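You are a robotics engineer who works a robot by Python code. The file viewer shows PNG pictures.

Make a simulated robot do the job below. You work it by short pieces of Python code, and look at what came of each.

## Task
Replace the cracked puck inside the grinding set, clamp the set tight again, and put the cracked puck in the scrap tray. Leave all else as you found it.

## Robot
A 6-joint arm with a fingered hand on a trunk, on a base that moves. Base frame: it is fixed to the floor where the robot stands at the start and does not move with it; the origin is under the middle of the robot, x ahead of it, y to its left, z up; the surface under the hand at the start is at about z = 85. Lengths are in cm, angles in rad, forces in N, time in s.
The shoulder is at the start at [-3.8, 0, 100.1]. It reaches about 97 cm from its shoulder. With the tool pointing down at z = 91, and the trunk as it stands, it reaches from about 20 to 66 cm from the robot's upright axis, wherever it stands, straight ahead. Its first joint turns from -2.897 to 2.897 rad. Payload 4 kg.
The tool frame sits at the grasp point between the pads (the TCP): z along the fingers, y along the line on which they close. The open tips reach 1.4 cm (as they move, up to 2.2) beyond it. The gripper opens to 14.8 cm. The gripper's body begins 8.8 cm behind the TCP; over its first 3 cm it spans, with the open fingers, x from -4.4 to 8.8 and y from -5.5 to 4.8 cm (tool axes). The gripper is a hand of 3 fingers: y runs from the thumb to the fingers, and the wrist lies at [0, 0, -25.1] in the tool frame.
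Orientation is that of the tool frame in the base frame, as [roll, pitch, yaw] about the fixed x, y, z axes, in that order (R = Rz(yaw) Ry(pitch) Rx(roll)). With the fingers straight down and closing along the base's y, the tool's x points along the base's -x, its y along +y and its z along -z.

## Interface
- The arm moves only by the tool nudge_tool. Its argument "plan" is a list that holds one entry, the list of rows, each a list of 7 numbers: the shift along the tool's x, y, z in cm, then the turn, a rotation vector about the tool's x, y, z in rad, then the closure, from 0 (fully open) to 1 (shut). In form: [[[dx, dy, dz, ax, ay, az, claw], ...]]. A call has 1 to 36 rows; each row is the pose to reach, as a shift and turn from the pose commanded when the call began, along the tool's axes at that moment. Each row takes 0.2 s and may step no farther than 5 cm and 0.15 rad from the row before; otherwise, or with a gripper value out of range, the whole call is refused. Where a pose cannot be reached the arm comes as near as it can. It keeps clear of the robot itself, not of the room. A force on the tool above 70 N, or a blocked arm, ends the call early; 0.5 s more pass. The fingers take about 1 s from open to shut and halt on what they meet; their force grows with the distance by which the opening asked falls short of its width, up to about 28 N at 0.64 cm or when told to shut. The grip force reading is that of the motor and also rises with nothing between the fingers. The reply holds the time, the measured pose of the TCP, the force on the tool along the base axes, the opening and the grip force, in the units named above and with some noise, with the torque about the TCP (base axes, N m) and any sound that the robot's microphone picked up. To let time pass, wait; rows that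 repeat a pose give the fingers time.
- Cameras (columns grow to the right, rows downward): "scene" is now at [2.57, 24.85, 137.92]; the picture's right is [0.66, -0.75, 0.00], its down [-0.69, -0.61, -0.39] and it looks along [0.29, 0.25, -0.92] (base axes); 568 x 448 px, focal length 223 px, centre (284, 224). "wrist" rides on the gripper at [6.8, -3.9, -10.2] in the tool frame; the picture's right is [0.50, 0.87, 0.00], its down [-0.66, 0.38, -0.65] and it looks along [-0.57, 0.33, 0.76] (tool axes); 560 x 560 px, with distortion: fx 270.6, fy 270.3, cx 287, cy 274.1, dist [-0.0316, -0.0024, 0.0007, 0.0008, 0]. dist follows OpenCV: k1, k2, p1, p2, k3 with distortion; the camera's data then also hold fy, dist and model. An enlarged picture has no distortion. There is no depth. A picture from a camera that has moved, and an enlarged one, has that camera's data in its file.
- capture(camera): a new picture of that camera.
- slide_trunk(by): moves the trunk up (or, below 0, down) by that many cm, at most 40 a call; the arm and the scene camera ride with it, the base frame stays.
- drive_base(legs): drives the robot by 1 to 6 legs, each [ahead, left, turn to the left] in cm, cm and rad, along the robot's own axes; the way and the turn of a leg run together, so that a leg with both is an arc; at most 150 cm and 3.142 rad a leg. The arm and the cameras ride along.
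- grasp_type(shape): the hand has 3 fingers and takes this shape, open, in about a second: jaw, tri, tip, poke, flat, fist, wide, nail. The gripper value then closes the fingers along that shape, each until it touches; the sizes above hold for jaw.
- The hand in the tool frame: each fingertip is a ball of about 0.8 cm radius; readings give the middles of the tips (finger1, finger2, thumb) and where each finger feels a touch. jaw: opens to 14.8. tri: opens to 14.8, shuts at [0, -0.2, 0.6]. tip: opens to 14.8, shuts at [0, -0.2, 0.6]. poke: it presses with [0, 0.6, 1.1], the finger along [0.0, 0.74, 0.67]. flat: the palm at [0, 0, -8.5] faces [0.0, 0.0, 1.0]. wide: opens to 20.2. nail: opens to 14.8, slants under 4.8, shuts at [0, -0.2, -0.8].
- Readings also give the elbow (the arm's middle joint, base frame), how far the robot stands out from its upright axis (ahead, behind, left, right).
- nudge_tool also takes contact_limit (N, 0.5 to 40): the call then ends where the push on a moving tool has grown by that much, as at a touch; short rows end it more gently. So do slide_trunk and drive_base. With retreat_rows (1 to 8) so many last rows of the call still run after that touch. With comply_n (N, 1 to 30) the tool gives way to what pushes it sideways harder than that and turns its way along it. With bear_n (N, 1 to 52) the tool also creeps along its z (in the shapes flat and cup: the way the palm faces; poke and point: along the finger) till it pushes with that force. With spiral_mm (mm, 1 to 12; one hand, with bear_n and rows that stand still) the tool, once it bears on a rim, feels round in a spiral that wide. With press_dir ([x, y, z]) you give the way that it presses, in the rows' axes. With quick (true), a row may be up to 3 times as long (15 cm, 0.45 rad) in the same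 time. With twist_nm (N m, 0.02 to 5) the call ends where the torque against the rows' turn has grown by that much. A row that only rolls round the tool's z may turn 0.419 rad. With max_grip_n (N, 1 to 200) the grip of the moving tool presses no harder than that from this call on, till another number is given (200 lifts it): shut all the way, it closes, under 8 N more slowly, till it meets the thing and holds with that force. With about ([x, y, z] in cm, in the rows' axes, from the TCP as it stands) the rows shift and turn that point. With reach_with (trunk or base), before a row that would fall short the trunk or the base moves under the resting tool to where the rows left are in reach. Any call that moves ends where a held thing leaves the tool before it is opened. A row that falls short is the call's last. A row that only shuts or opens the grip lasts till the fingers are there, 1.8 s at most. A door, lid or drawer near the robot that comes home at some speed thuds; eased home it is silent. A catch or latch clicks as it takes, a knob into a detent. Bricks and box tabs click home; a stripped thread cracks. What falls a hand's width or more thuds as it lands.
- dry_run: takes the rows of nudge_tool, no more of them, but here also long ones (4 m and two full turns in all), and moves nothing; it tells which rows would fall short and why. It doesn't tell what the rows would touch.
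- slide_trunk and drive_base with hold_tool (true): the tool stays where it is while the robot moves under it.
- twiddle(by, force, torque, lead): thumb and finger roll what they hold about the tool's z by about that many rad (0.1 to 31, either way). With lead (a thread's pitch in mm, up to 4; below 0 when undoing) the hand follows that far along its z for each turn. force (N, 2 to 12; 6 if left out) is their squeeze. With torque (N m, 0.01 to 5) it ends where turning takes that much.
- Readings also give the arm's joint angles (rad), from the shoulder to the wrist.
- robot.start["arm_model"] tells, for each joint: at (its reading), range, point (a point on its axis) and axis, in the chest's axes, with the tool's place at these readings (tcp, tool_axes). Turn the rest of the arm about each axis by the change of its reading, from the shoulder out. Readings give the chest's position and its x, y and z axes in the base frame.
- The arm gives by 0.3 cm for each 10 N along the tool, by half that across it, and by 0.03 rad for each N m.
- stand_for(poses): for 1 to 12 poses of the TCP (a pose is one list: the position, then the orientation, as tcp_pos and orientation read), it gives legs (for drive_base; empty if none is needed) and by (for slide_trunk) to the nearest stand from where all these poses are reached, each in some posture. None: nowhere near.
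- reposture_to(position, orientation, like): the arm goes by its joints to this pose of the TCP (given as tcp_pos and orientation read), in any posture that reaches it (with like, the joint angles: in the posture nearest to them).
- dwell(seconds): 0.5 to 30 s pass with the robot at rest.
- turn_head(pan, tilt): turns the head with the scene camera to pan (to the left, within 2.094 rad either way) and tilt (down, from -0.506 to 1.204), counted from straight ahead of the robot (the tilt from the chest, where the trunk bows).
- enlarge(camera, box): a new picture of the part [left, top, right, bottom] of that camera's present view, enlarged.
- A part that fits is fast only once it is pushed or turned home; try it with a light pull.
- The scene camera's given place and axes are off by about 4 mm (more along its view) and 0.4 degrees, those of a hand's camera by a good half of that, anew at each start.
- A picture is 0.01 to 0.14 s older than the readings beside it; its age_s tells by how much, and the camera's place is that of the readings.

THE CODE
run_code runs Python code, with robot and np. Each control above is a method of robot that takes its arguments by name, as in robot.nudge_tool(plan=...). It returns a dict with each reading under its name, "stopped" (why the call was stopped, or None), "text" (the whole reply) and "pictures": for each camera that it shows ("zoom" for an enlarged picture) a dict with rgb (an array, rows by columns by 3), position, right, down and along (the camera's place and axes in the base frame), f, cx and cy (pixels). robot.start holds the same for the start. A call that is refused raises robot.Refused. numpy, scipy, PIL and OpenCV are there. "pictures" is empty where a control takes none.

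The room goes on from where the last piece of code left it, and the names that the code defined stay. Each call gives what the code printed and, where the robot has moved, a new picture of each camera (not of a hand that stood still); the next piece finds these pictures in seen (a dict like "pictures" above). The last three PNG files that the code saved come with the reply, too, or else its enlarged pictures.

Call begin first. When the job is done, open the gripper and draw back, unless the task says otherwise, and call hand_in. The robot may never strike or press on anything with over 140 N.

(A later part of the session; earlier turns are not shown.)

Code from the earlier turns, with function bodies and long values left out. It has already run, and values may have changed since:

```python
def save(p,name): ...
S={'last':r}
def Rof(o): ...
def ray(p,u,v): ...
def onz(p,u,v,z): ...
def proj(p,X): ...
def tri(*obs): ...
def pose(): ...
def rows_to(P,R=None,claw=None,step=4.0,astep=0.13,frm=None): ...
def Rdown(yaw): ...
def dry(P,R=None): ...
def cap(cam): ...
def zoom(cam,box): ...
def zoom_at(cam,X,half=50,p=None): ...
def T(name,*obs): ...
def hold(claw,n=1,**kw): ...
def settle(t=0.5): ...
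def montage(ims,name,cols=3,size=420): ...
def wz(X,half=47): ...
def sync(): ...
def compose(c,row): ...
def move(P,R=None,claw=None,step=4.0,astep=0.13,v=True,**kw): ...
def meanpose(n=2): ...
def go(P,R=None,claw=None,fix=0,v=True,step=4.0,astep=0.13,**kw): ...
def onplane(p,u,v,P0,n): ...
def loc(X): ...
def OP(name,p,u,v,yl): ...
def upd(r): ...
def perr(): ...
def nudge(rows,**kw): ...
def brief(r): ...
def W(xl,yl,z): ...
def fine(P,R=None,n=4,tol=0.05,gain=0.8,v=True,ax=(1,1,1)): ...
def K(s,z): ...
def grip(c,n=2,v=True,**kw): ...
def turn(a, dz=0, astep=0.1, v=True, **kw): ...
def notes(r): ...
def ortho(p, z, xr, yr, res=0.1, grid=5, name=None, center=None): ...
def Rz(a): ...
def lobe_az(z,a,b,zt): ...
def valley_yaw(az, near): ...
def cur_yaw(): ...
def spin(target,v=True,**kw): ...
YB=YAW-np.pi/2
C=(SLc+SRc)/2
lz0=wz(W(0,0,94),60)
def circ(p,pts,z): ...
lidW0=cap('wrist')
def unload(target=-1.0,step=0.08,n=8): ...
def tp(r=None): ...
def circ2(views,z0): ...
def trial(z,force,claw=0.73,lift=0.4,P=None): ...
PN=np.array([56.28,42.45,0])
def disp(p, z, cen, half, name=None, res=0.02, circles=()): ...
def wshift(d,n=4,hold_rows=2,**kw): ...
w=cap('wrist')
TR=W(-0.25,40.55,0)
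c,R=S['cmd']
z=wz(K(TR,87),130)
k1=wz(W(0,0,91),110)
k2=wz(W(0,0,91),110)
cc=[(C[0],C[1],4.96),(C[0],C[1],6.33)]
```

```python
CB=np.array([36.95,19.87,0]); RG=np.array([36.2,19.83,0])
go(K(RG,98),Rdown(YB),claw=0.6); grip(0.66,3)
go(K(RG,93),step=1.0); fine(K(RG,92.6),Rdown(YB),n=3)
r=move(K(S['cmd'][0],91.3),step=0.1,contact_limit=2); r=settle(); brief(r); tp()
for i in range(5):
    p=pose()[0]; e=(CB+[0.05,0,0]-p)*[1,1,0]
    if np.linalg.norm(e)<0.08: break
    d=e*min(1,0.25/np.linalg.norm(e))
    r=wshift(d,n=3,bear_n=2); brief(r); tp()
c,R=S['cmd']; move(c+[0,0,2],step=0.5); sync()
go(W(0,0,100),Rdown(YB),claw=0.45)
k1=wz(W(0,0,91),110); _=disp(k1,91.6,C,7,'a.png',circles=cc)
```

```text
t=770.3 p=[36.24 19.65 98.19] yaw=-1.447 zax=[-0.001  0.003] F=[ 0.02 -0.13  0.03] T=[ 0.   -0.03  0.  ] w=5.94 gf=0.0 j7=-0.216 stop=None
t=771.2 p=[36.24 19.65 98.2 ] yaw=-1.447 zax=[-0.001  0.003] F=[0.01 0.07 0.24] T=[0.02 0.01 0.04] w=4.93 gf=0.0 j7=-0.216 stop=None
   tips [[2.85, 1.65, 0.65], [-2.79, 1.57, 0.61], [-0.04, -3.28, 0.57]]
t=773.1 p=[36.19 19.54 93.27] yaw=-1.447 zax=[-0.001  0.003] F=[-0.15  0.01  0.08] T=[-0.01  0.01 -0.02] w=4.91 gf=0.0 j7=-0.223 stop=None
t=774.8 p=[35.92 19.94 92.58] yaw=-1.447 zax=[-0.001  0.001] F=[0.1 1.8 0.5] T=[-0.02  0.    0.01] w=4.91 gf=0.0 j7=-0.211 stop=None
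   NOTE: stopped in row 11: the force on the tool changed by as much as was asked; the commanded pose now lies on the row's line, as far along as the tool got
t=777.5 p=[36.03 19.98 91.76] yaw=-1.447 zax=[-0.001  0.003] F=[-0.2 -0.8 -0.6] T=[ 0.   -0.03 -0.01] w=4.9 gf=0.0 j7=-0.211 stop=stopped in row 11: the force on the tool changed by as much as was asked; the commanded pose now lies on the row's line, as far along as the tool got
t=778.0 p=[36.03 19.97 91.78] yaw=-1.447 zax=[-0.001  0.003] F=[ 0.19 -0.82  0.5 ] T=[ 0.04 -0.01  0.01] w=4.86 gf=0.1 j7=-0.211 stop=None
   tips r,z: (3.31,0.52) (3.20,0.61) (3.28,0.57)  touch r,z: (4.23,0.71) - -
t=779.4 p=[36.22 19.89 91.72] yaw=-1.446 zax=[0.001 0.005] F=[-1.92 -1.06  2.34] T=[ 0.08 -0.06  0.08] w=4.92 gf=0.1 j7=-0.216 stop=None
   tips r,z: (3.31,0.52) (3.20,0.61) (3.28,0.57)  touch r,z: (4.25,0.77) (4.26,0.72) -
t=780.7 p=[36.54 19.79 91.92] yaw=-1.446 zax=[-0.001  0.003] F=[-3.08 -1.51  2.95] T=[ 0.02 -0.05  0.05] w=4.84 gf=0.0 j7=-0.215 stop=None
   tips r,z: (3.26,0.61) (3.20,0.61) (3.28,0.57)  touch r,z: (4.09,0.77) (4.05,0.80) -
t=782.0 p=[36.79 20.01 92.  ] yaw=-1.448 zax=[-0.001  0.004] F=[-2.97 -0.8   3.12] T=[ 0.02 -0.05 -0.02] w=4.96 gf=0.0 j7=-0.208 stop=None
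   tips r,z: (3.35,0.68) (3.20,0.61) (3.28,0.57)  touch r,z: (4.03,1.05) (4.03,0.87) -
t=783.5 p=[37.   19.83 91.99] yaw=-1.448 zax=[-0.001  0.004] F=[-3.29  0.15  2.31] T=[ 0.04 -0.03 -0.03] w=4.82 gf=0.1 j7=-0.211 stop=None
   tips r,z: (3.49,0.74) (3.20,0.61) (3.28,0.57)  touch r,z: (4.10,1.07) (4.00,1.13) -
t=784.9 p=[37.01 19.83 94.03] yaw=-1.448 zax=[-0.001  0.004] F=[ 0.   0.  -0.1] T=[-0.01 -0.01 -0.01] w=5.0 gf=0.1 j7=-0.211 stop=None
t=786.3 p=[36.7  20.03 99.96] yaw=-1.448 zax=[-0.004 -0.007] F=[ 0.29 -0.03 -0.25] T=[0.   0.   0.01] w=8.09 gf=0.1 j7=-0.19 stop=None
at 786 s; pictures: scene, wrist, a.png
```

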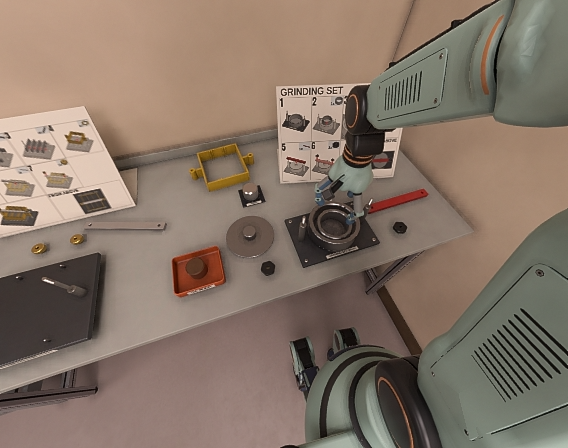

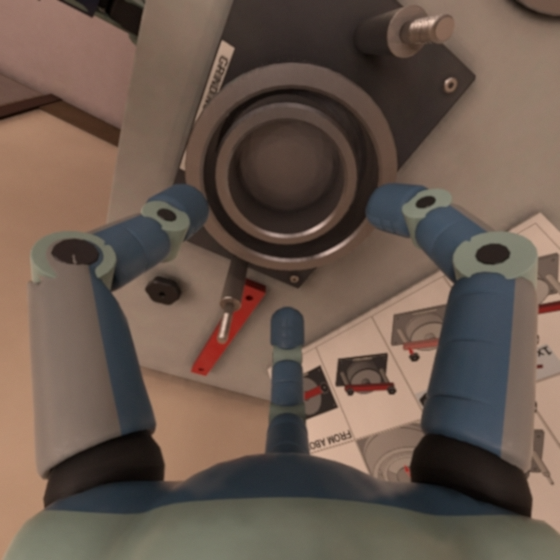

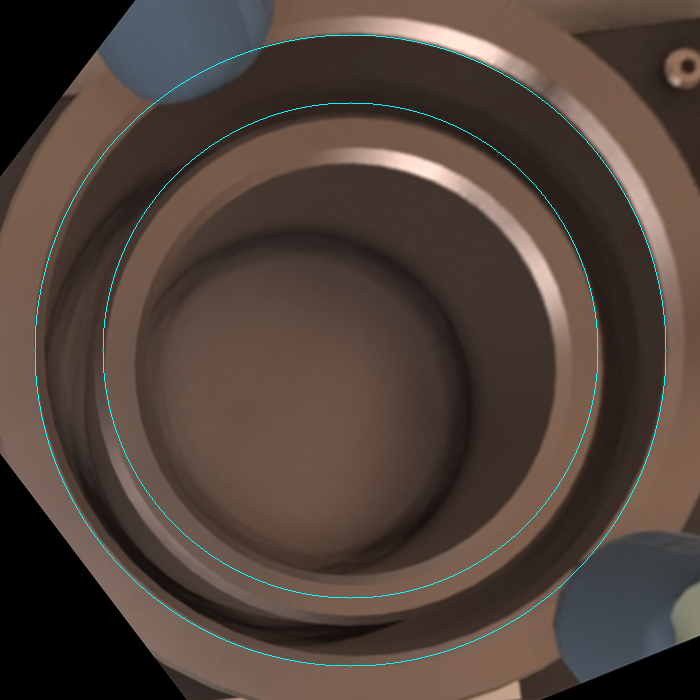

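```python
RG=np.array([36.45,19.9,0])
S['cmd']=meanpose(1)
go(K(RG,96),Rdown(YB),claw=0.6); grip(0.68,3,v=False)
go(K(RG,92.6),step=1.0); fine(K(RG,92.4),Rdown(YB),n=3)
r=move(K(S['cmd'][0],91.2),step=0.1,contact_limit=2); r=settle(); brief(r); tp()
for i in range(6):
    p=pose()[0]; e=(CB+[0.15,0,0]-p)*[1,1,0]
    if e[0]<0.05: break
    d=e*min(1,0.2/np.linalg.norm(e))
    r=wshift(d,n=2); brief(r); tp()
    if np.linalg.norm(r['ft_force'])>12: break
c,R=S['cmd']; move(c+[-0.1,0,2],step=0.5); sync()
go(W(0,0,100),Rdown(YB),claw=0.45)
k1=wz(W(0,0,91),110); _=disp(k1,91.6,C,7,'a.png',circles=cc)
```

```text
t=788.0 p=[36.47 19.81 96.16] yaw=-1.446 zax=[0.005 0.001] F=[-0.14  0.35 -0.4 ] T=[ 0.04 -0.04  0.02] w=5.98 gf=0.0 j7=-0.211 stop=None
t=790.9 p=[36.76 19.72 92.64] yaw=-1.446 zax=[0.005 0.001] F=[0.23 0.22 0.37] T=[-0.01 -0.02  0.  ] w=4.74 gf=0.1 j7=-0.209 stop=None
t=792.4 p=[36.28 19.71 92.3 ] yaw=-1.448 zax=[-0.004  0.004] F=[-0.5  0.2  0. ] T=[-0.04  0.    0.03] w=4.74 gf=0.0 j7=-0.215 stop=None
   NOTE: stopped in row 12: the force on the tool changed by as much as was asked; the commanded pose now lies on the row's line, as far along as the tool got
t=795.2 p=[36.47 19.92 91.5 ] yaw=-1.448 zax=[-0.002  0.004] F=[-0.8 -0.6  1.6] T=[ 0.02 -0.02  0.03] w=4.58 gf=0.0 j7=-0.211 stop=stopped in row 12: the force on the tool changed by as much as was asked; the commanded pose now lies on the row's line, as far along as the tool got
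t=795.8 p=[36.45 19.98 91.54] yaw=-1.448 zax=[-0.002  0.004] F=[-1.19 -1.05  1.76] T=[-0.01 -0.04  0.  ] w=4.64 gf=0.1 j7=-0.209 stop=None
   tips r,z: (3.09,0.59) (3.10,0.63) (3.09,0.55)  touch r,z: (4.33,0.52) (4.43,0.49) -
t=796.7 p=[36.55 19.84 91.61] yaw=-1.444 zax=[0.    0.004] F=[-1.46  0.17  3.81] T=[ 0.01 -0.04  0.07] w=4.7 gf=0.0 j7=-0.216 stop=None
   tips r,z: (3.24,0.56) (3.07,0.64) (3.09,0.55)  touch r,z: (4.27,0.50) (4.24,0.51) -
t=797.6 p=[36.62 19.76 91.62] yaw=-1.444 zax=[-0.002  0.004] F=[-2.98  1.39  3.68] T=[ 0.02 -0.05  0.09] w=4.65 gf=0.1 j7=-0.216 stop=None
   tips r,z: (3.22,0.64) (3.08,0.65) (3.09,0.55)  touch r,z: (4.28,0.61) (4.27,0.54) -
t=798.9 p=[36.76 19.89 91.73] yaw=-1.447 zax=[-0.003  0.001] F=[-3.67  0.3   4.26] T=[-0.08 -0.08 -0.04] w=4.62 gf=0.0 j7=-0.208 stop=None
   tips r,z: (3.09,0.61) (3.19,0.59) (3.09,0.55)  touch r,z: (4.19,0.54) (4.31,0.60) -
t=799.8 p=[36.98 19.98 91.72] yaw=-1.447 zax=[-0.003  0.003] F=[-4.07  0.45  4.36] T=[-0.02 -0.11 -0.02] w=4.64 gf=0.0 j7=-0.208 stop=None
   tips r,z: (3.09,0.61) (3.08,0.58) (3.09,0.55)  touch r,z: (4.11,0.70) (4.21,0.62) -
t=800.9 p=[37.17 19.98 91.69] yaw=-1.447 zax=[-0.003  0.001] F=[-4.13  0.51  5.17] T=[ 0.02 -0.08 -0.04] w=4.85 gf=0.1 j7=-0.206 stop=None
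   tips r,z: (3.26,0.46) (3.08,0.58) (3.09,0.55)  touch r,z: (4.09,0.63) (4.19,0.61) -
t=802.4 p=[37.22 19.88 93.51] yaw=-1.447 zax=[-0.003  0.003] F=[ 0.  -0.5 -0.7] T=[ 0.01  0.01 -0.02] w=4.68 gf=0.0 j7=-0.209 stop=None
t=803.8 p=[37.11 19.49 99.93] yaw=-1.454 zax=[ 0.001 -0.006] F=[ 0.72 -0.28 -0.11] T=[-0.02 -0.01  0.  ] w=8.0 gf=0.2 j7=-0.194 stop=None
at 804 s; pictures: scene, wrist, a.png
```

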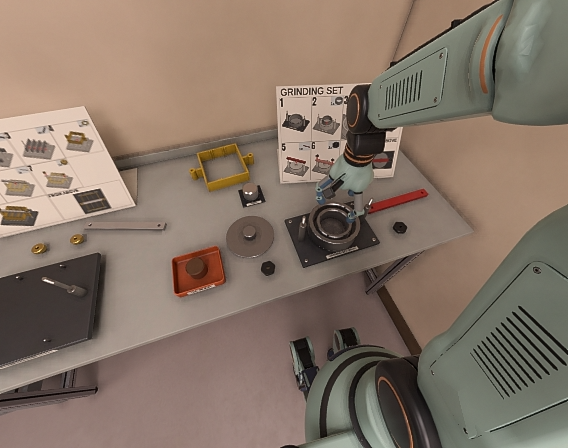

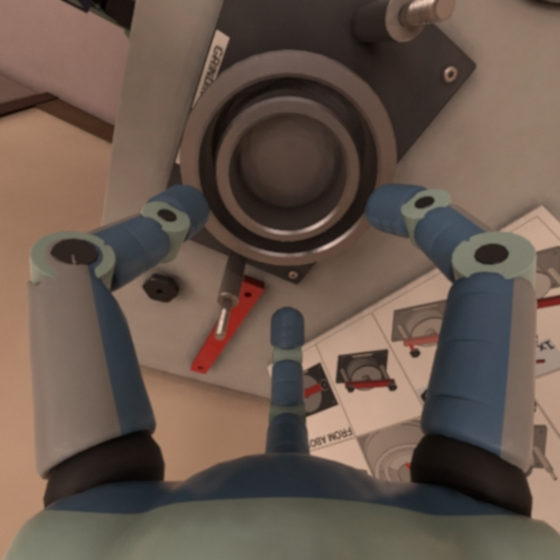

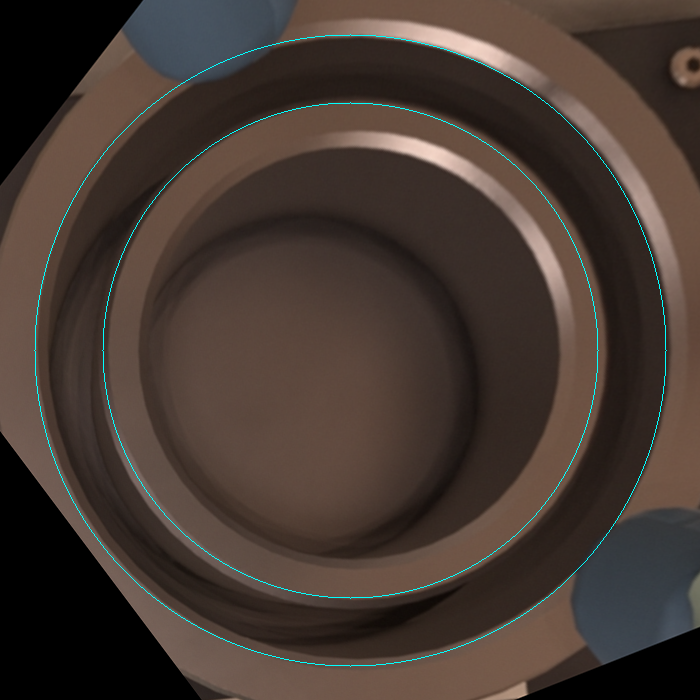

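```python
go(W(0,0,104)); go(K(PN,103),Rdown(YB),claw=0.5)
S['cmd']=meanpose(1)
go(K(PN,93.5),Rdown(YB))
n2=wz(K(PN,88),60); a=disp(n2,89.77,PN,4,circles=[(PN[0],PN[1],2.18)])
go(K(PN,88.9),claw=0.6,step=1.0,contact_limit=4); fine(K(PN,88.85),Rdown(YB),n=3)
grip(0.65,2,v=False); grip(1.0,4,max_grip_n=20,v=False); r=settle(); brief(r); tp(); newG=pose()
c,R=S['cmd']
r=go(c+[0,0,1.2],step=0.2); tp()
z=wz(pose()[0],90); montage([a,z],'a.png',2,560)
```

```text
t=805.1 p=[ 37.24  19.69 104.02] yaw=-1.454 zax=[ 0.001 -0.006] F=[ 0.17 -0.16 -0.24] T=[ 0.   -0.01  0.02] w=8.0 gf=0.0 j7=-0.192 stop=None
t=807.7 p=[ 56.65  42.36 103.29] yaw=-1.454 zax=[ 0.001 -0.006] F=[-0.1  -0.05 -0.26] T=[ 0.03 -0.01  0.  ] w=7.35 gf=0.0 j7=0.239 stop=None
t=809.7 p=[55.99 42.37 93.39] yaw=-1.444 zax=[0.001 0.   ] F=[ 0.48  0.04 -0.14] T=[-0.03  0.    0.  ] w=7.35 gf=0.1 j7=0.234 stop=None
t=812.5 p=[56.13 42.46 88.63] yaw=-1.444 zax=[0.001 0.   ] F=[-0.15  0.05 -0.17] T=[-0.04  0.01  0.  ] w=5.88 gf=0.0 j7=0.237 stop=None
t=813.9 p=[56.28 42.41 88.85] yaw=-1.444 zax=[0.003 0.   ] F=[0.3 0.4 0.6] T=[0.03 0.   0.03] w=5.88 gf=0.0 j7=0.234 stop=None
t=816.8 p=[56.23 42.47 88.73] yaw=-1.452 zax=[0.001 0.   ] F=[-0.42 -0.15  0.21] T=[ 0.01 -0.01  0.04] w=4.45 gf=19.8 j7=0.241 stop=None
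   tips r,z: (3.04,0.62) (2.82,0.49) (2.89,0.59)  touch r,z: (2.53,0.60) (2.42,0.49) (2.53,0.60)
t=819.0 p=[56.34 42.3  89.96] yaw=-1.450 zax=[ 0.002 -0.002] F=[-0.22 -0.17 -6.36] T=[-0.05  0.02 -0.01] w=4.44 gf=19.9 j7=0.241 stop=None
   tips r,z: (3.06,0.56) (2.82,0.49) (2.96,0.57)  touch r,z: (2.56,0.63) (2.38,0.49) (2.53,0.65)
at 819 s; pictures: scene, wrist, a.png
```

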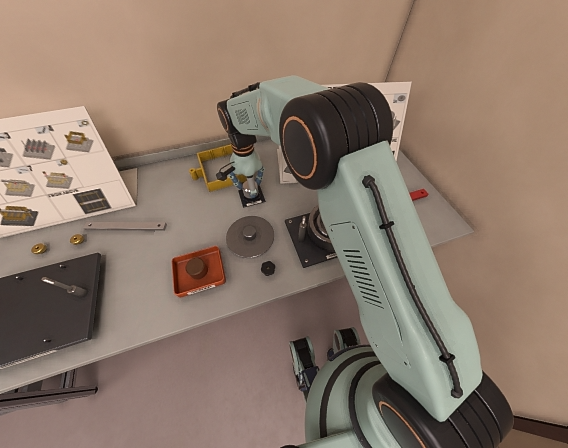

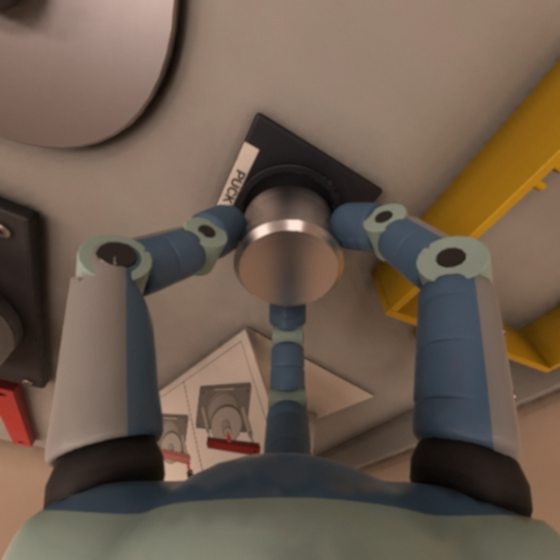

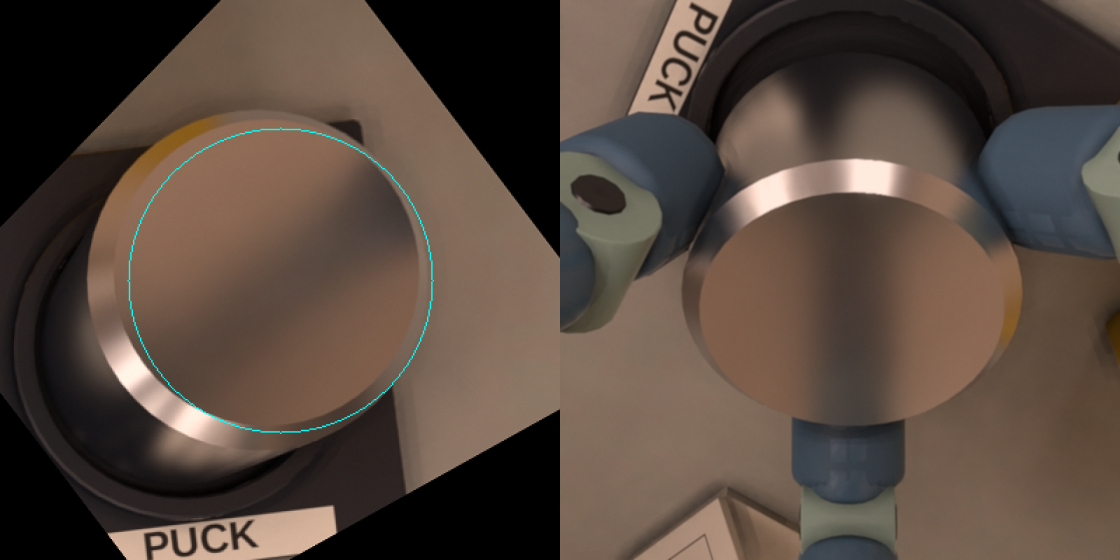

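```python
RG=np.array([36.82,19.88,0]); ok=True
for P in [K(PN,93),W(11,6,97.3),W(8,0,97.3),K(RG,97.3)]:
    r=go(P,step=1.0); tp()
    if r['stopped'] or r['mean force'][2]>-4: ok=False; break
if ok:
    fine(K(RG,97),Rdown(YB),n=3)
    go(K(S['cmd'][0],92.8),step=0.5,contact_limit=4); fine(K(RG,92.5),Rdown(YB),n=3)
    r=move(K(S['cmd'][0],90.8),step=0.1,contact_limit=3); r=settle(); brief(r); tp()
z=wz(K(RG,92),110); s=zoom_at('scene',W(0,0,92),25); montage([z,s],'a.png',2,560)
```

```text
t=820.6 p=[55.82 42.45 92.8 ] yaw=-1.450 zax=[ 0.002 -0.002] F=[-0.06  0.05 -5.97] T=[0.   0.02 0.01] w=4.44 gf=19.4 j7=0.243 stop=None
   tips r,z: (3.07,0.59) (2.81,0.52) (2.96,0.57)  touch r,z: (2.63,0.62) (2.35,0.42) (2.47,0.55)
t=825.3 p=[46.8  27.27 97.04] yaw=-1.450 zax=[ 0.002 -0.002] F=[ 0.31  0.15 -5.81] T=[0.01 0.   0.03] w=4.44 gf=20.5 j7=-0.003 stop=None
   tips r,z: (3.07,0.59) (2.81,0.52) (2.96,0.57)  touch r,z: (2.59,0.57) (2.24,0.52) (2.52,0.58)
t=827.6 p=[44.64 20.9  96.98] yaw=-1.450 zax=[ 0.002 -0.002] F=[-0.19  0.   -6.18] T=[-0.01  0.01 -0.02] w=4.44 gf=19.5 j7=-0.157 stop=None
   tips r,z: (3.07,0.59) (2.81,0.52) (2.96,0.57)  touch r,z: (2.58,0.59) (2.31,0.55) (2.51,0.60)
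t=830.3 p=[36.49 19.72 96.84] yaw=-1.450 zax=[0.002 0.   ] F=[ 0.38  0.07 -5.81] T=[-0.01  0.01 -0.01] w=4.44 gf=20.0 j7=-0.202 stop=None
   tips r,z: (3.03,0.57) (2.81,0.43) (2.96,0.57)  touch r,z: (2.56,0.59) (2.30,0.49) (2.48,0.61)
t=832.2 p=[37.01 19.86 96.96] yaw=-1.450 zax=[ 0.002 -0.002] F=[-1.4 -0.1 -6.1] T=[ 0.01 -0.01 -0.01] w=4.39 gf=20.7 j7=-0.195 stop=None
t=835.2 p=[36.97 19.96 92.42] yaw=-1.450 zax=[0.002 0.   ] F=[ 0.21  0.03 -6.06] T=[-0.03 -0.02  0.02] w=4.39 gf=20.1 j7=-0.197 stop=None
t=836.6 p=[36.78 19.76 92.57] yaw=-1.450 zax=[ 0.002 -0.002] F=[-0.5  0.4 -5.4] T=[ 0.01  0.01 -0.03] w=4.39 gf=20.0 j7=-0.201 stop=None
   NOTE: stopped in row 15: the force on the tool changed by as much as was asked; the commanded pose now lies on the row's line, as far along as the tool got
t=840.1 p=[36.85 19.81 91.31] yaw=-1.450 zax=[ 0.002 -0.002] F=[-0.6  0.3 -4.7] T=[-0.01 -0.01  0.01] w=4.38 gf=20.5 j7=-0.202 stop=stopped in row 15: the force on the tool changed by as much as was asked; the commanded pose now lies on the row's line, as far along as the tool got
t=840.7 p=[36.85 19.81 91.31] yaw=-1.450 zax=[ 0.002 -0.002] F=[-0.62  0.01 -4.86] T=[-0.01 -0.06  0.01] w=4.38 gf=20.0 j7=-0.202 stop=None
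   tips r,z: (3.03,0.57) (2.85,0.57) (2.96,0.57)  touch r,z: (2.64,0.68) (2.48,0.50) (2.55,0.63)
at 841 s; pictures: scene, wrist, a.png
```

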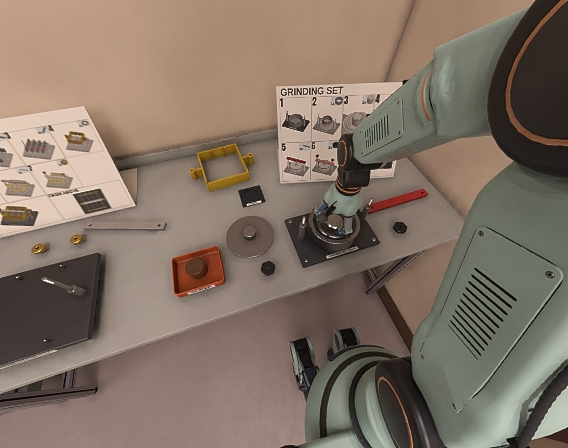

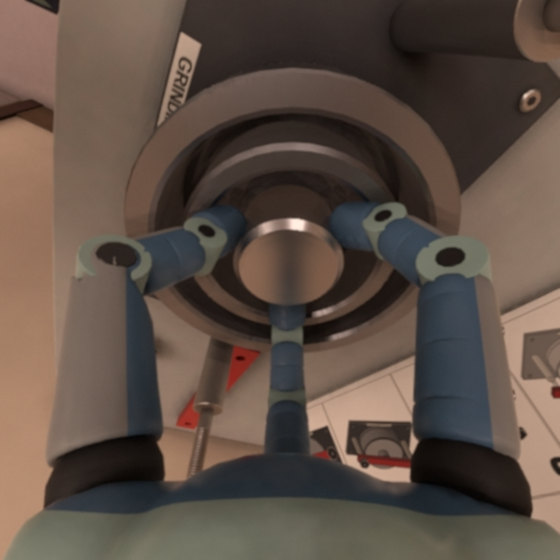

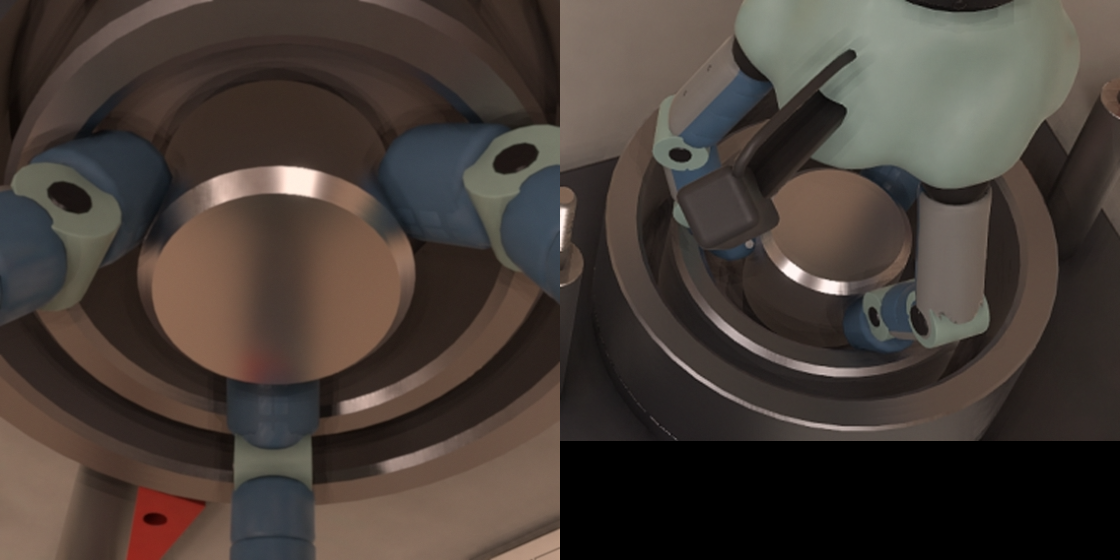

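```python
for f in [8,5,3.5,2.5,1.5]:
    r=grip(0.72,5,max_grip_n=f,v=False); r=settle(); brief(r); tp()
    if r['mean force'][2]>0.5 and f<4: break
z0=wz(K(RG,92),110)
c,R=S['cmd']
grip(0.67,3); 
r=move(c+[0,0,0.4],step=0.1); r=move(c+[0,0,3],step=0.4); sync()
go(W(0,0,100),Rdown(YB),claw=0.45)
k1=wz(W(0,0,91),110); a=disp(k1,91.6,C,7,circles=cc+[(C[0],C[1],2.18)]); montage([z0,a],'a.png',2,700)
```

```text
t=843.0 p=[36.85 19.8  91.32] yaw=-1.450 zax=[0.003 0.   ] F=[-0.74 -0.16 -3.38] T=[ 0.04 -0.08  0.  ] w=4.4 gf=7.8 j7=-0.204 stop=None
   tips r,z: (3.11,0.62) (2.85,0.57) (3.16,0.51)  touch r,z: (2.84,0.64) (2.65,0.47) (2.62,0.55)
t=844.7 p=[36.83 19.82 91.32] yaw=-1.451 zax=[ 0.003 -0.002] F=[-0.86  0.43 -3.74] T=[-0.04 -0.07  0.04] w=4.34 gf=5.1 j7=-0.202 stop=None
   tips r,z: (3.10,0.55) (2.85,0.57) (3.16,0.51)  touch r,z: (2.85,0.59) (3.10,0.54) (2.58,0.57)
t=846.3 p=[36.83 19.82 91.33] yaw=-1.451 zax=[ 0.003 -0.002] F=[-1.04  1.1  -3.62] T=[-0.03 -0.05  0.09] w=4.36 gf=3.2 j7=-0.204 stop=None
   tips r,z: (3.05,0.71) (2.95,0.63) (3.10,0.66)  touch r,z: (2.93,0.57) (3.05,0.48) (2.68,0.56)
t=847.9 p=[36.82 19.83 91.35] yaw=-1.451 zax=[0.003 0.   ] F=[-1.24  0.1  -0.43] T=[ 0.   -0.05  0.05] w=4.35 gf=2.2 j7=-0.204 stop=None
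   tips r,z: (3.08,0.63) (2.95,0.63) (3.17,0.70)  touch r,z: (3.08,0.61) (3.21,0.54) (2.84,0.62)
t=849.5 p=[36.81 19.83 91.35] yaw=-1.453 zax=[0.004 0.   ] F=[-1.28  0.32 -0.29] T=[ 0.02 -0.07  0.05] w=4.35 gf=1.9 j7=-0.204 stop=None
   tips r,z: (3.10,0.75) (2.95,0.63) (3.08,0.61)  touch r,z: (3.32,0.62) (3.36,0.53) (3.01,0.51)
t=851.9 p=[36.78 19.8  91.56] yaw=-1.453 zax=[0.001 0.002] F=[0.2  0.17 1.22] T=[ 0.03 -0.01  0.01] w=4.92 gf=0.2 j7=-0.202 stop=None
   tips [[2.86, 1.63, 0.58], [-2.83, 1.41, 0.62], [0.03, -3.21, 0.62]]
t=853.1 p=[36.82 19.8  91.59] yaw=-1.453 zax=[0.003 0.002] F=[-0.1  0.7  3.7] T=[ 0.02 -0.04  0.02] w=4.77 gf=0.1 j7=-0.204 stop=None
t=854.8 p=[36.65 19.79 94.26] yaw=-1.453 zax=[0.001 0.002] F=[-0.5  1.2 -0.2] T=[ 0.01 -0.01  0.02] w=4.86 gf=0.1 j7=-0.201 stop=None
t=856.2 p=[ 36.77  20.2  100.13] yaw=-1.445 zax=[0.003 0.   ] F=[ 0.34 -0.15  0.45] T=[-0.02 -0.01 -0.02] w=8.07 gf=0.2 j7=-0.195 stop=None
at 856 s; pictures: scene, wrist, a.png
```

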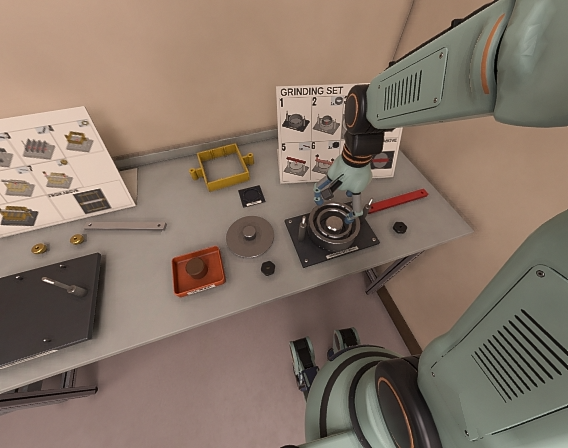

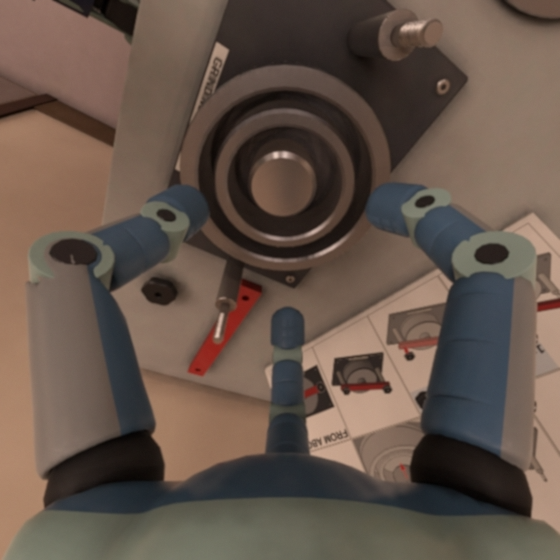

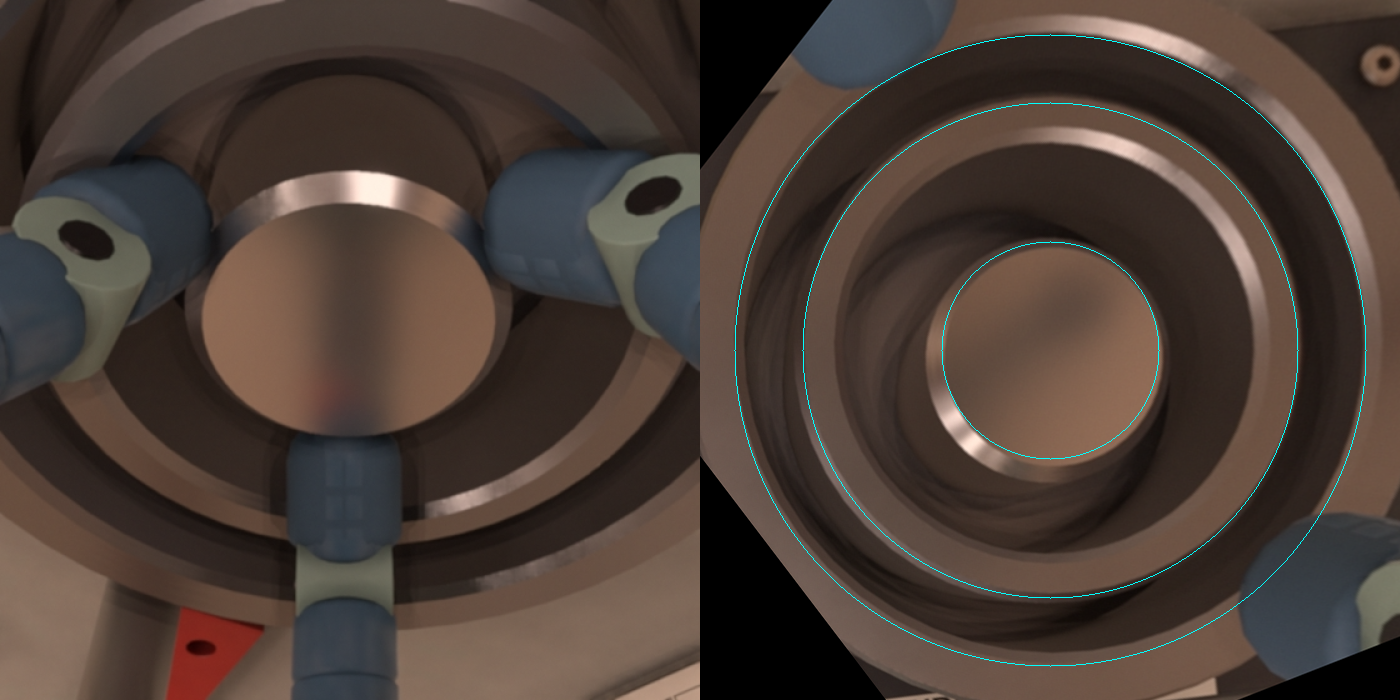

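```python
go(W(0,0,104),claw=0.55)
PLid=np.array([40.4,44.72,0])
go(K(PLid,104)); S['cmd']=meanpose(1)
go(K(PLid,94),Rdown(YB))
l1=wz(K(PLid,88),60)
go(K(PLid,94),Rdown(YB+2.8))
l2=wz(K(PLid,88),60)
cc2=[(PLid[0],PLid[1],1.7)]
montage([disp(l1,88.7,PLid,3,res=0.01,circles=cc2),disp(l2,88.7,PLid,3,res=0.01,circles=cc2)],'a.png',2,600)
go(K(PLid,94),Rdown(YB))
```

```text
t=857.5 p=[ 36.87  20.06 104.07] yaw=-1.445 zax=[0.002 0.   ] F=[-0.06  0.24  0.31] T=[ 0.01  0.01 -0.01] w=6.65 gf=0.1 j7=-0.199 stop=None
t=859.9 p=[ 40.63  44.81 104.  ] yaw=-1.445 zax=[0.003 0.   ] F=[-0.32 -0.05  0.25] T=[0.02 0.02 0.02] w=6.65 gf=0.1 j7=0.421 stop=None
t=862.0 p=[40.22 44.64 93.83] yaw=-1.445 zax=[ 0.002 -0.001] F=[-0.09  0.32 -0.14] T=[-0.02 -0.03  0.02] w=6.64 gf=0.1 j7=0.433 stop=None
t=867.2 p=[40.14 44.68 94.05] yaw=1.356 zax=[-0.003 -0.005] F=[ 0.12 -0.36 -0.28] T=[-0.02 -0.03 -0.01] w=6.64 gf=0.0 j7=-2.365 stop=None
t=872.4 p=[40.17 44.7  93.99] yaw=-1.446 zax=[-0.002 -0.002] F=[ 0.41  0.01 -0.35] T=[ 0.    0.04 -0.02] w=6.64 gf=0.1 j7=0.435 stop=None
at 872 s; pictures: scene, wrist, a.png
```

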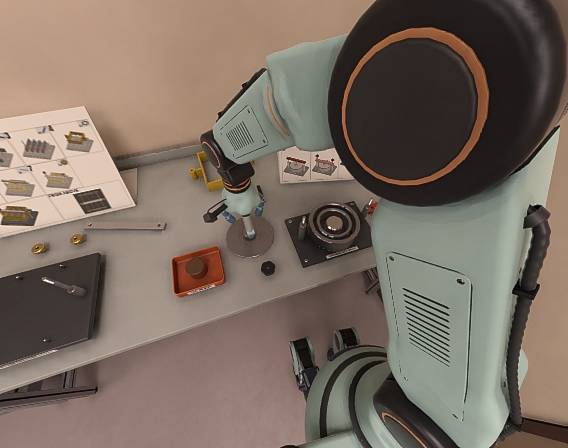

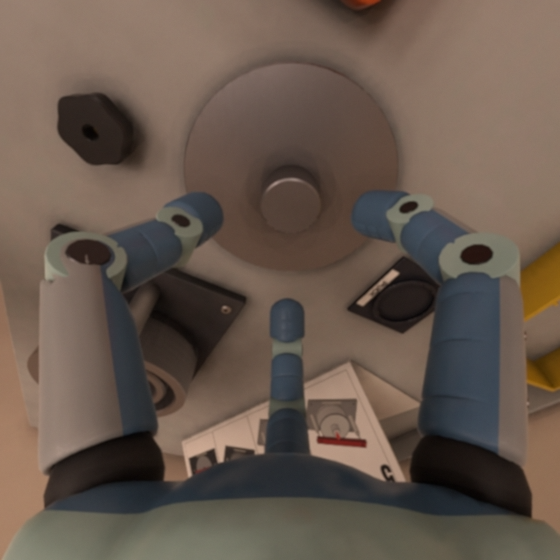

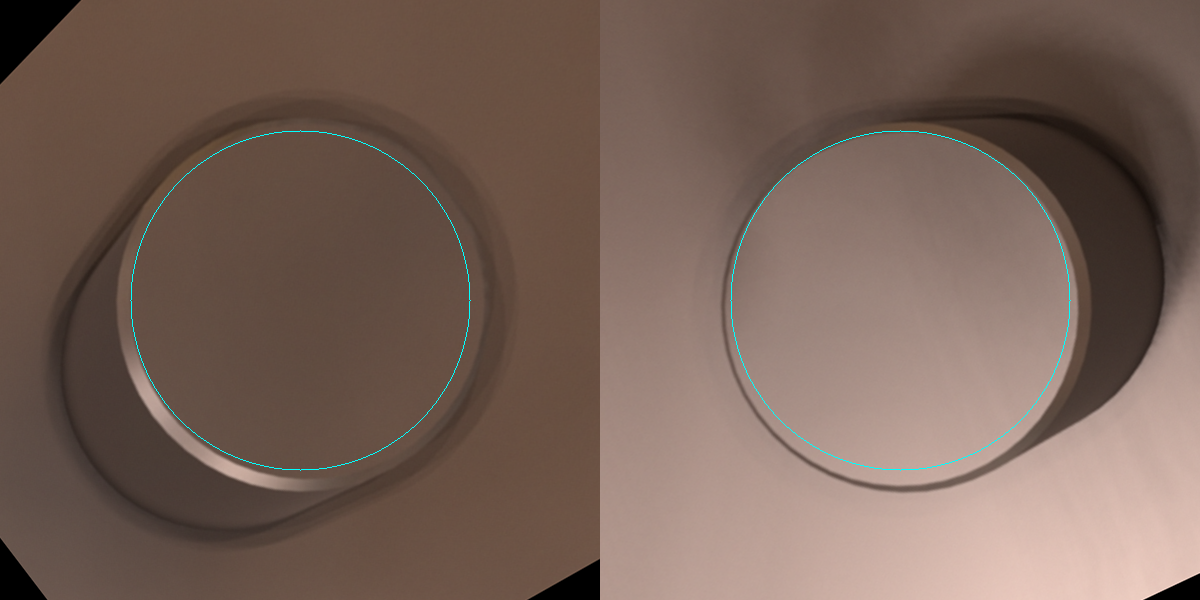

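```python
PLid=np.array([40.35,44.68,0])
go(K(PLid,87.9),claw=0.6,step=1.0,contact_limit=4); fine(K(PLid,87.8),Rdown(YB),n=4)
grip(0.72,2,v=False); grip(1.0,4,max_grip_n=200,v=False); r=settle(); brief(r); tp(); print(r['fingertips']); lidG2=pose()
c,R=S['cmd']
r=go(c+[0,0,1.5],step=0.25); tp()
ok=r['mean force'][2]<-10
if ok:
  for P in [K(PLid,103.5),K(CB,103.5),K(CB,96)]:
    r=go(P,step=1.2); tp()
    if r['stopped'] or r['mean force'][2]>-9: break
w=cap('wrist'); s=zoom_at('scene',W(0,0,93),30); save(s,'a.png')
print(np.abs(w['rgb'].astype(float)-lidW0['rgb']).mean())
montage([lidW0,w],'b.png',2,560)
```

```text
t=875.8 p=[40.24 44.7  87.99] yaw=-1.446 zax=[-0.002 -0.002] F=[0.56 0.1  0.27] T=[ 0.01  0.01 -0.01] w=5.94 gf=0.0 j7=0.445 stop=None
t=877.6 p=[40.39 44.72 87.78] yaw=-1.444 zax=[-0.     0.007] F=[-0.2  0.5  0.9] T=[0.02 0.01 0.  ] w=5.94 gf=0.0 j7=0.433 stop=None
t=881.0 p=[40.5  44.73 87.67] yaw=-1.444 zax=[-0.     0.007] F=[-1.89  0.27 -2.65] T=[ 0.05  0.04 -0.01] w=3.45 gf=28.3 j7=0.431 stop=None
   tips r,z: (2.33,0.53) (2.43,0.59) (2.40,0.51)  touch r,z: (1.89,0.49) (1.83,0.49) (1.96,0.50)
[[2.03, 1.15, 0.53], [-2.05, 1.3, 0.59], [0.04, -2.4, 0.51]]
t=883.8 p=[40.52 44.92 89.3 ] yaw=-1.445 zax=[-0.     0.007] F=[  0.07  -0.11 -11.25] T=[0.02 0.01 0.01] w=3.45 gf=28.2 j7=0.429 stop=None
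   tips r,z: (2.33,0.53) (2.43,0.59) (2.40,0.51)  touch r,z: (1.84,0.46) (1.83,0.56) (1.84,0.56)
t=887.2 p=[ 40.19  44.64 103.56] yaw=-1.445 zax=[-0.     0.007] F=[ -0.48   0.18 -11.39] T=[ 0.02  0.01 -0.04] w=3.42 gf=27.9 j7=0.414 stop=None
   tips r,z: (2.33,0.53) (2.25,0.47) (2.40,0.51)  touch r,z: (1.83,0.53) (1.75,0.47) (2.05,0.53)
t=892.2 p=[ 36.73  19.9  103.7 ] yaw=-1.444 zax=[-0.002  0.002] F=[  0.11  -0.13 -11.46] T=[ 0.01 -0.02 -0.04] w=3.4 gf=28.1 j7=-0.206 stop=None
   tips r,z: (2.34,0.48) (2.25,0.47) (2.40,0.51)  touch r,z: (1.89,0.51) (1.73,0.49) (2.01,0.52)
t=894.5 p=[36.64 19.97 95.96] yaw=-1.444 zax=[-0.002  0.002] F=[ -0.19   0.11 -11.61] T=[-0.03 -0.02 -0.02] w=3.4 gf=28.2 j7=-0.206 stop=None
   tips r,z: (2.34,0.48) (2.27,0.52) (2.40,0.51)  touch r,z: (1.84,0.50) (1.74,0.46) (1.97,0.45)
14.492489370748299
at 894 s; pictures: scene, wrist, a.png, b.png
```

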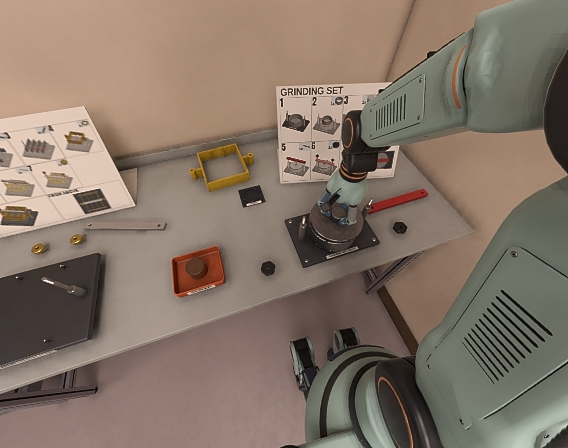

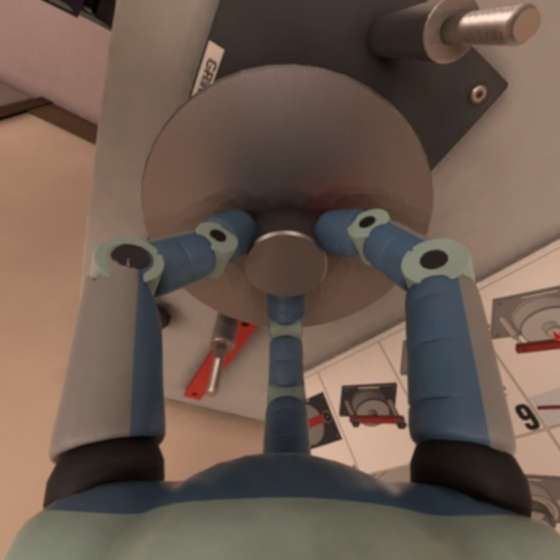

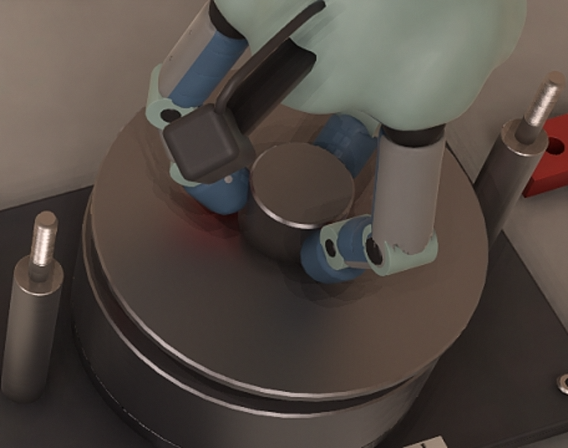

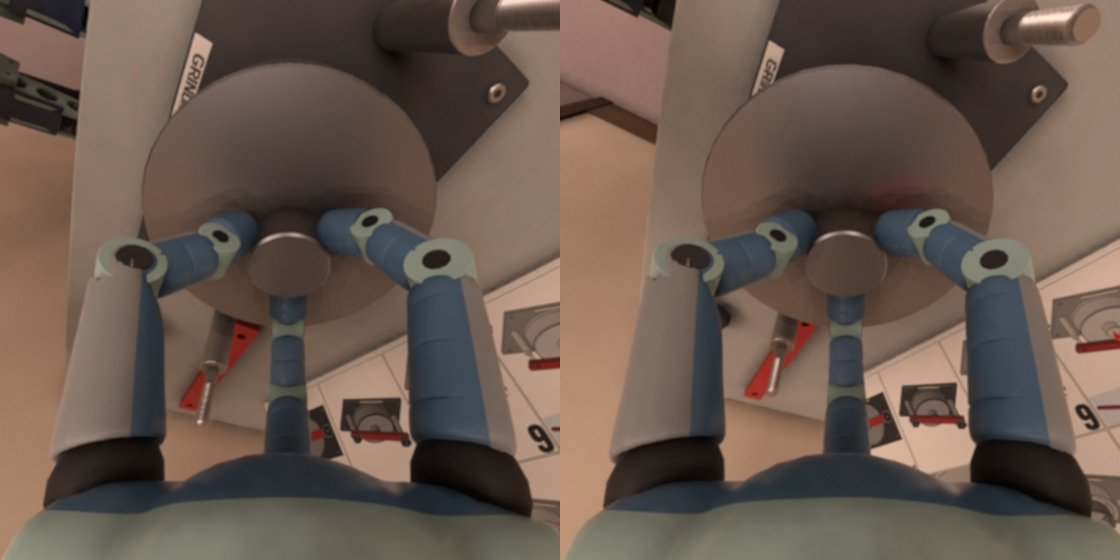

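```python
tgt=np.array([36.97,19.85,0])
go(K(tgt,95.0),step=0.4); fine(K(tgt,94.9),Rdown(YB),n=4)
for i in range(14):
    c,R=S['cmd']; p=pose()[0]; F=S['last'].get('mean force',S['last']['ft_force'])
    corr=np.clip((tgt-p)*[1,1,0]*0.3,-0.04,0.04) if F[2]<-9 else 0
    move(c+corr-np.array([0,0,0.14]),v=False); r=settle(); brief(r)
    if r['mean force'][2]>1: break
s=zoom_at('scene',W(0,0,93),30); save(s,'a.png')
```

```text
t=895.8 p=[36.63 19.67 95.14] yaw=-1.444 zax=[-0.002  0.002] F=[  0.09  -0.05 -11.56] T=[ 0.   -0.04 -0.02] w=3.4 gf=28.3 j7=-0.213 stop=None
t=898.1 p=[37.08 19.93 94.9 ] yaw=-1.445 zax=[-0.003  0.001] F=[  0.7   0.3 -10.9] T=[ 0.03 -0.03 -0.04] w=3.35 gf=28.1 j7=-0.206 stop=None
t=899.1 p=[36.95 19.77 94.65] yaw=-1.445 zax=[-0.003  0.001] F=[  0.16   0.27 -11.19] T=[ 0.01  0.   -0.04] w=3.35 gf=28.5 j7=-0.209 stop=None
t=900.3 p=[36.88 19.7  94.35] yaw=-1.445 zax=[-0.003  0.001] F=[  0.08  -0.08 -11.38] T=[0.   0.   0.04] w=3.36 gf=28.1 j7=-0.209 stop=None
t=901.2 p=[37.01 19.96 94.34] yaw=-1.445 zax=[-0.003  0.001] F=[  0.4    0.24 -11.44] T=[-0.04 -0.03 -0.02] w=3.36 gf=27.8 j7=-0.206 stop=None
t=902.4 p=[36.99 19.83 94.2 ] yaw=-1.445 zax=[-0.003  0.001] F=[ -0.33   0.21 -10.97] T=[-0.01 -0.03  0.  ] w=3.36 gf=28.0 j7=-0.208 stop=None
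t=903.3 p=[36.88 19.78 94.04] yaw=-1.445 zax=[-0.004  0.001] F=[ 0.1   0.18 -9.85] T=[ 0.01  0.11 -0.02] w=3.38 gf=28.2 j7=-0.211 stop=None
t=904.4 p=[36.85 19.79 94.02] yaw=-1.445 zax=[-0.004  0.001] F=[ 1.52 -0.04 -6.93] T=[ 0.02  0.07 -0.01] w=3.4 gf=27.7 j7=-0.211 stop=None
t=905.5 p=[36.83 19.77 94.06] yaw=-1.445 zax=[-0.004  0.001] F=[ 1.79 -1.86 -3.81] T=[-0.01  0.04 -0.03] w=3.43 gf=28.2 j7=-0.208 stop=None
t=906.4 p=[36.85 19.79 94.04] yaw=-1.443 zax=[-0.004  0.001] F=[-0.29 -2.86 -0.5 ] T=[-0.06  0.12  0.03] w=3.44 gf=28.1 j7=-0.206 stop=None
t=907.4 p=[36.96 19.87 93.99] yaw=-1.445 zax=[-0.008 -0.001] F=[-2.71 -1.99  4.41] T=[-0.02  0.18  0.03] w=3.45 gf=27.6 j7=-0.206 stop=None
at 907 s; pictures: scene, wrist, a.png
```

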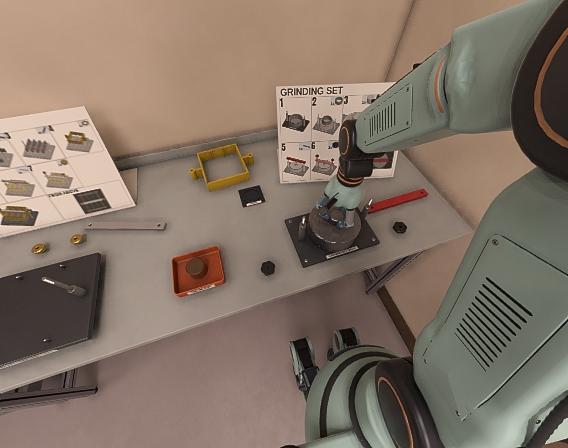

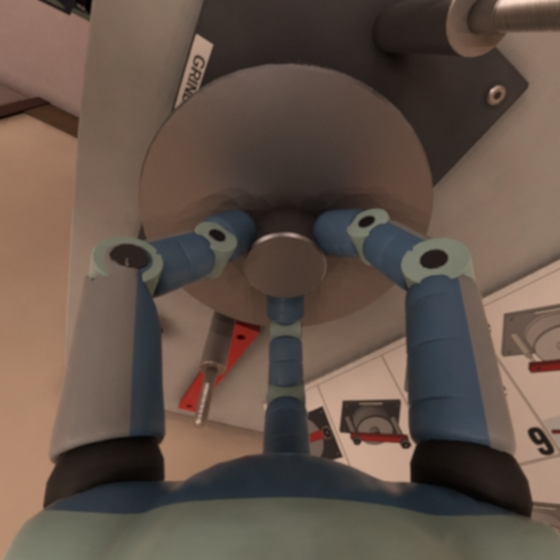

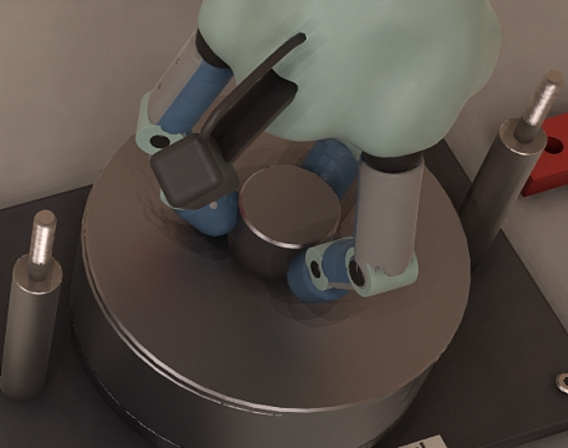

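```python
c,R=S['cmd']; move(c+[-0.05,-0.05,0.12],v=False)
grip(0.74,2); grip(0.6,2)
S['cmd']=meanpose(1)
go(W(0,0,101),Rdown(YB),claw=0.55,step=1.5)
lz1=wz(W(0,0,94),60); lid1=cap('wrist')
cc2=[(C[0],C[1],1.8)]
a=disp(lz0,94.95,C,3,res=0.01,circles=cc2); b=disp(lz1,94.95,C,3,res=0.01,circles=cc2)
s=zoom_at('scene',W(0,0,91),25)
montage([a,b,s],'a.png',3,600)
```

```text
t=909.9 p=[37.02 19.88 94.24] yaw=-1.447 zax=[-0.003  0.001] F=[-0.31  0.14 -2.28] T=[-0.03 -0.02  0.  ] w=3.81 gf=0.1 j7=-0.208 stop=None
   tips [[2.17, 1.11, 0.51], [-2.28, 1.15, 0.53], [0.0, -2.87, 0.59]]
t=910.8 p=[37.   19.88 94.2 ] yaw=-1.447 zax=[-0.003  0.001] F=[ 0.06 -0.23  0.02] T=[0.   0.01 0.03] w=6.03 gf=0.1 j7=-0.208 stop=None
   tips [[3.28, 1.92, 0.46], [-3.23, 1.96, 0.66], [0.06, -3.77, 0.64]]
t=913.4 p=[ 36.83  19.97 100.41] yaw=-1.448 zax=[ 0.007 -0.   ] F=[ 0.44 -0.01  0.26] T=[0.   0.01 0.  ] w=6.71 gf=0.0 j7=-0.204 stop=None
at 913 s; pictures: scene, wrist, a.png
```

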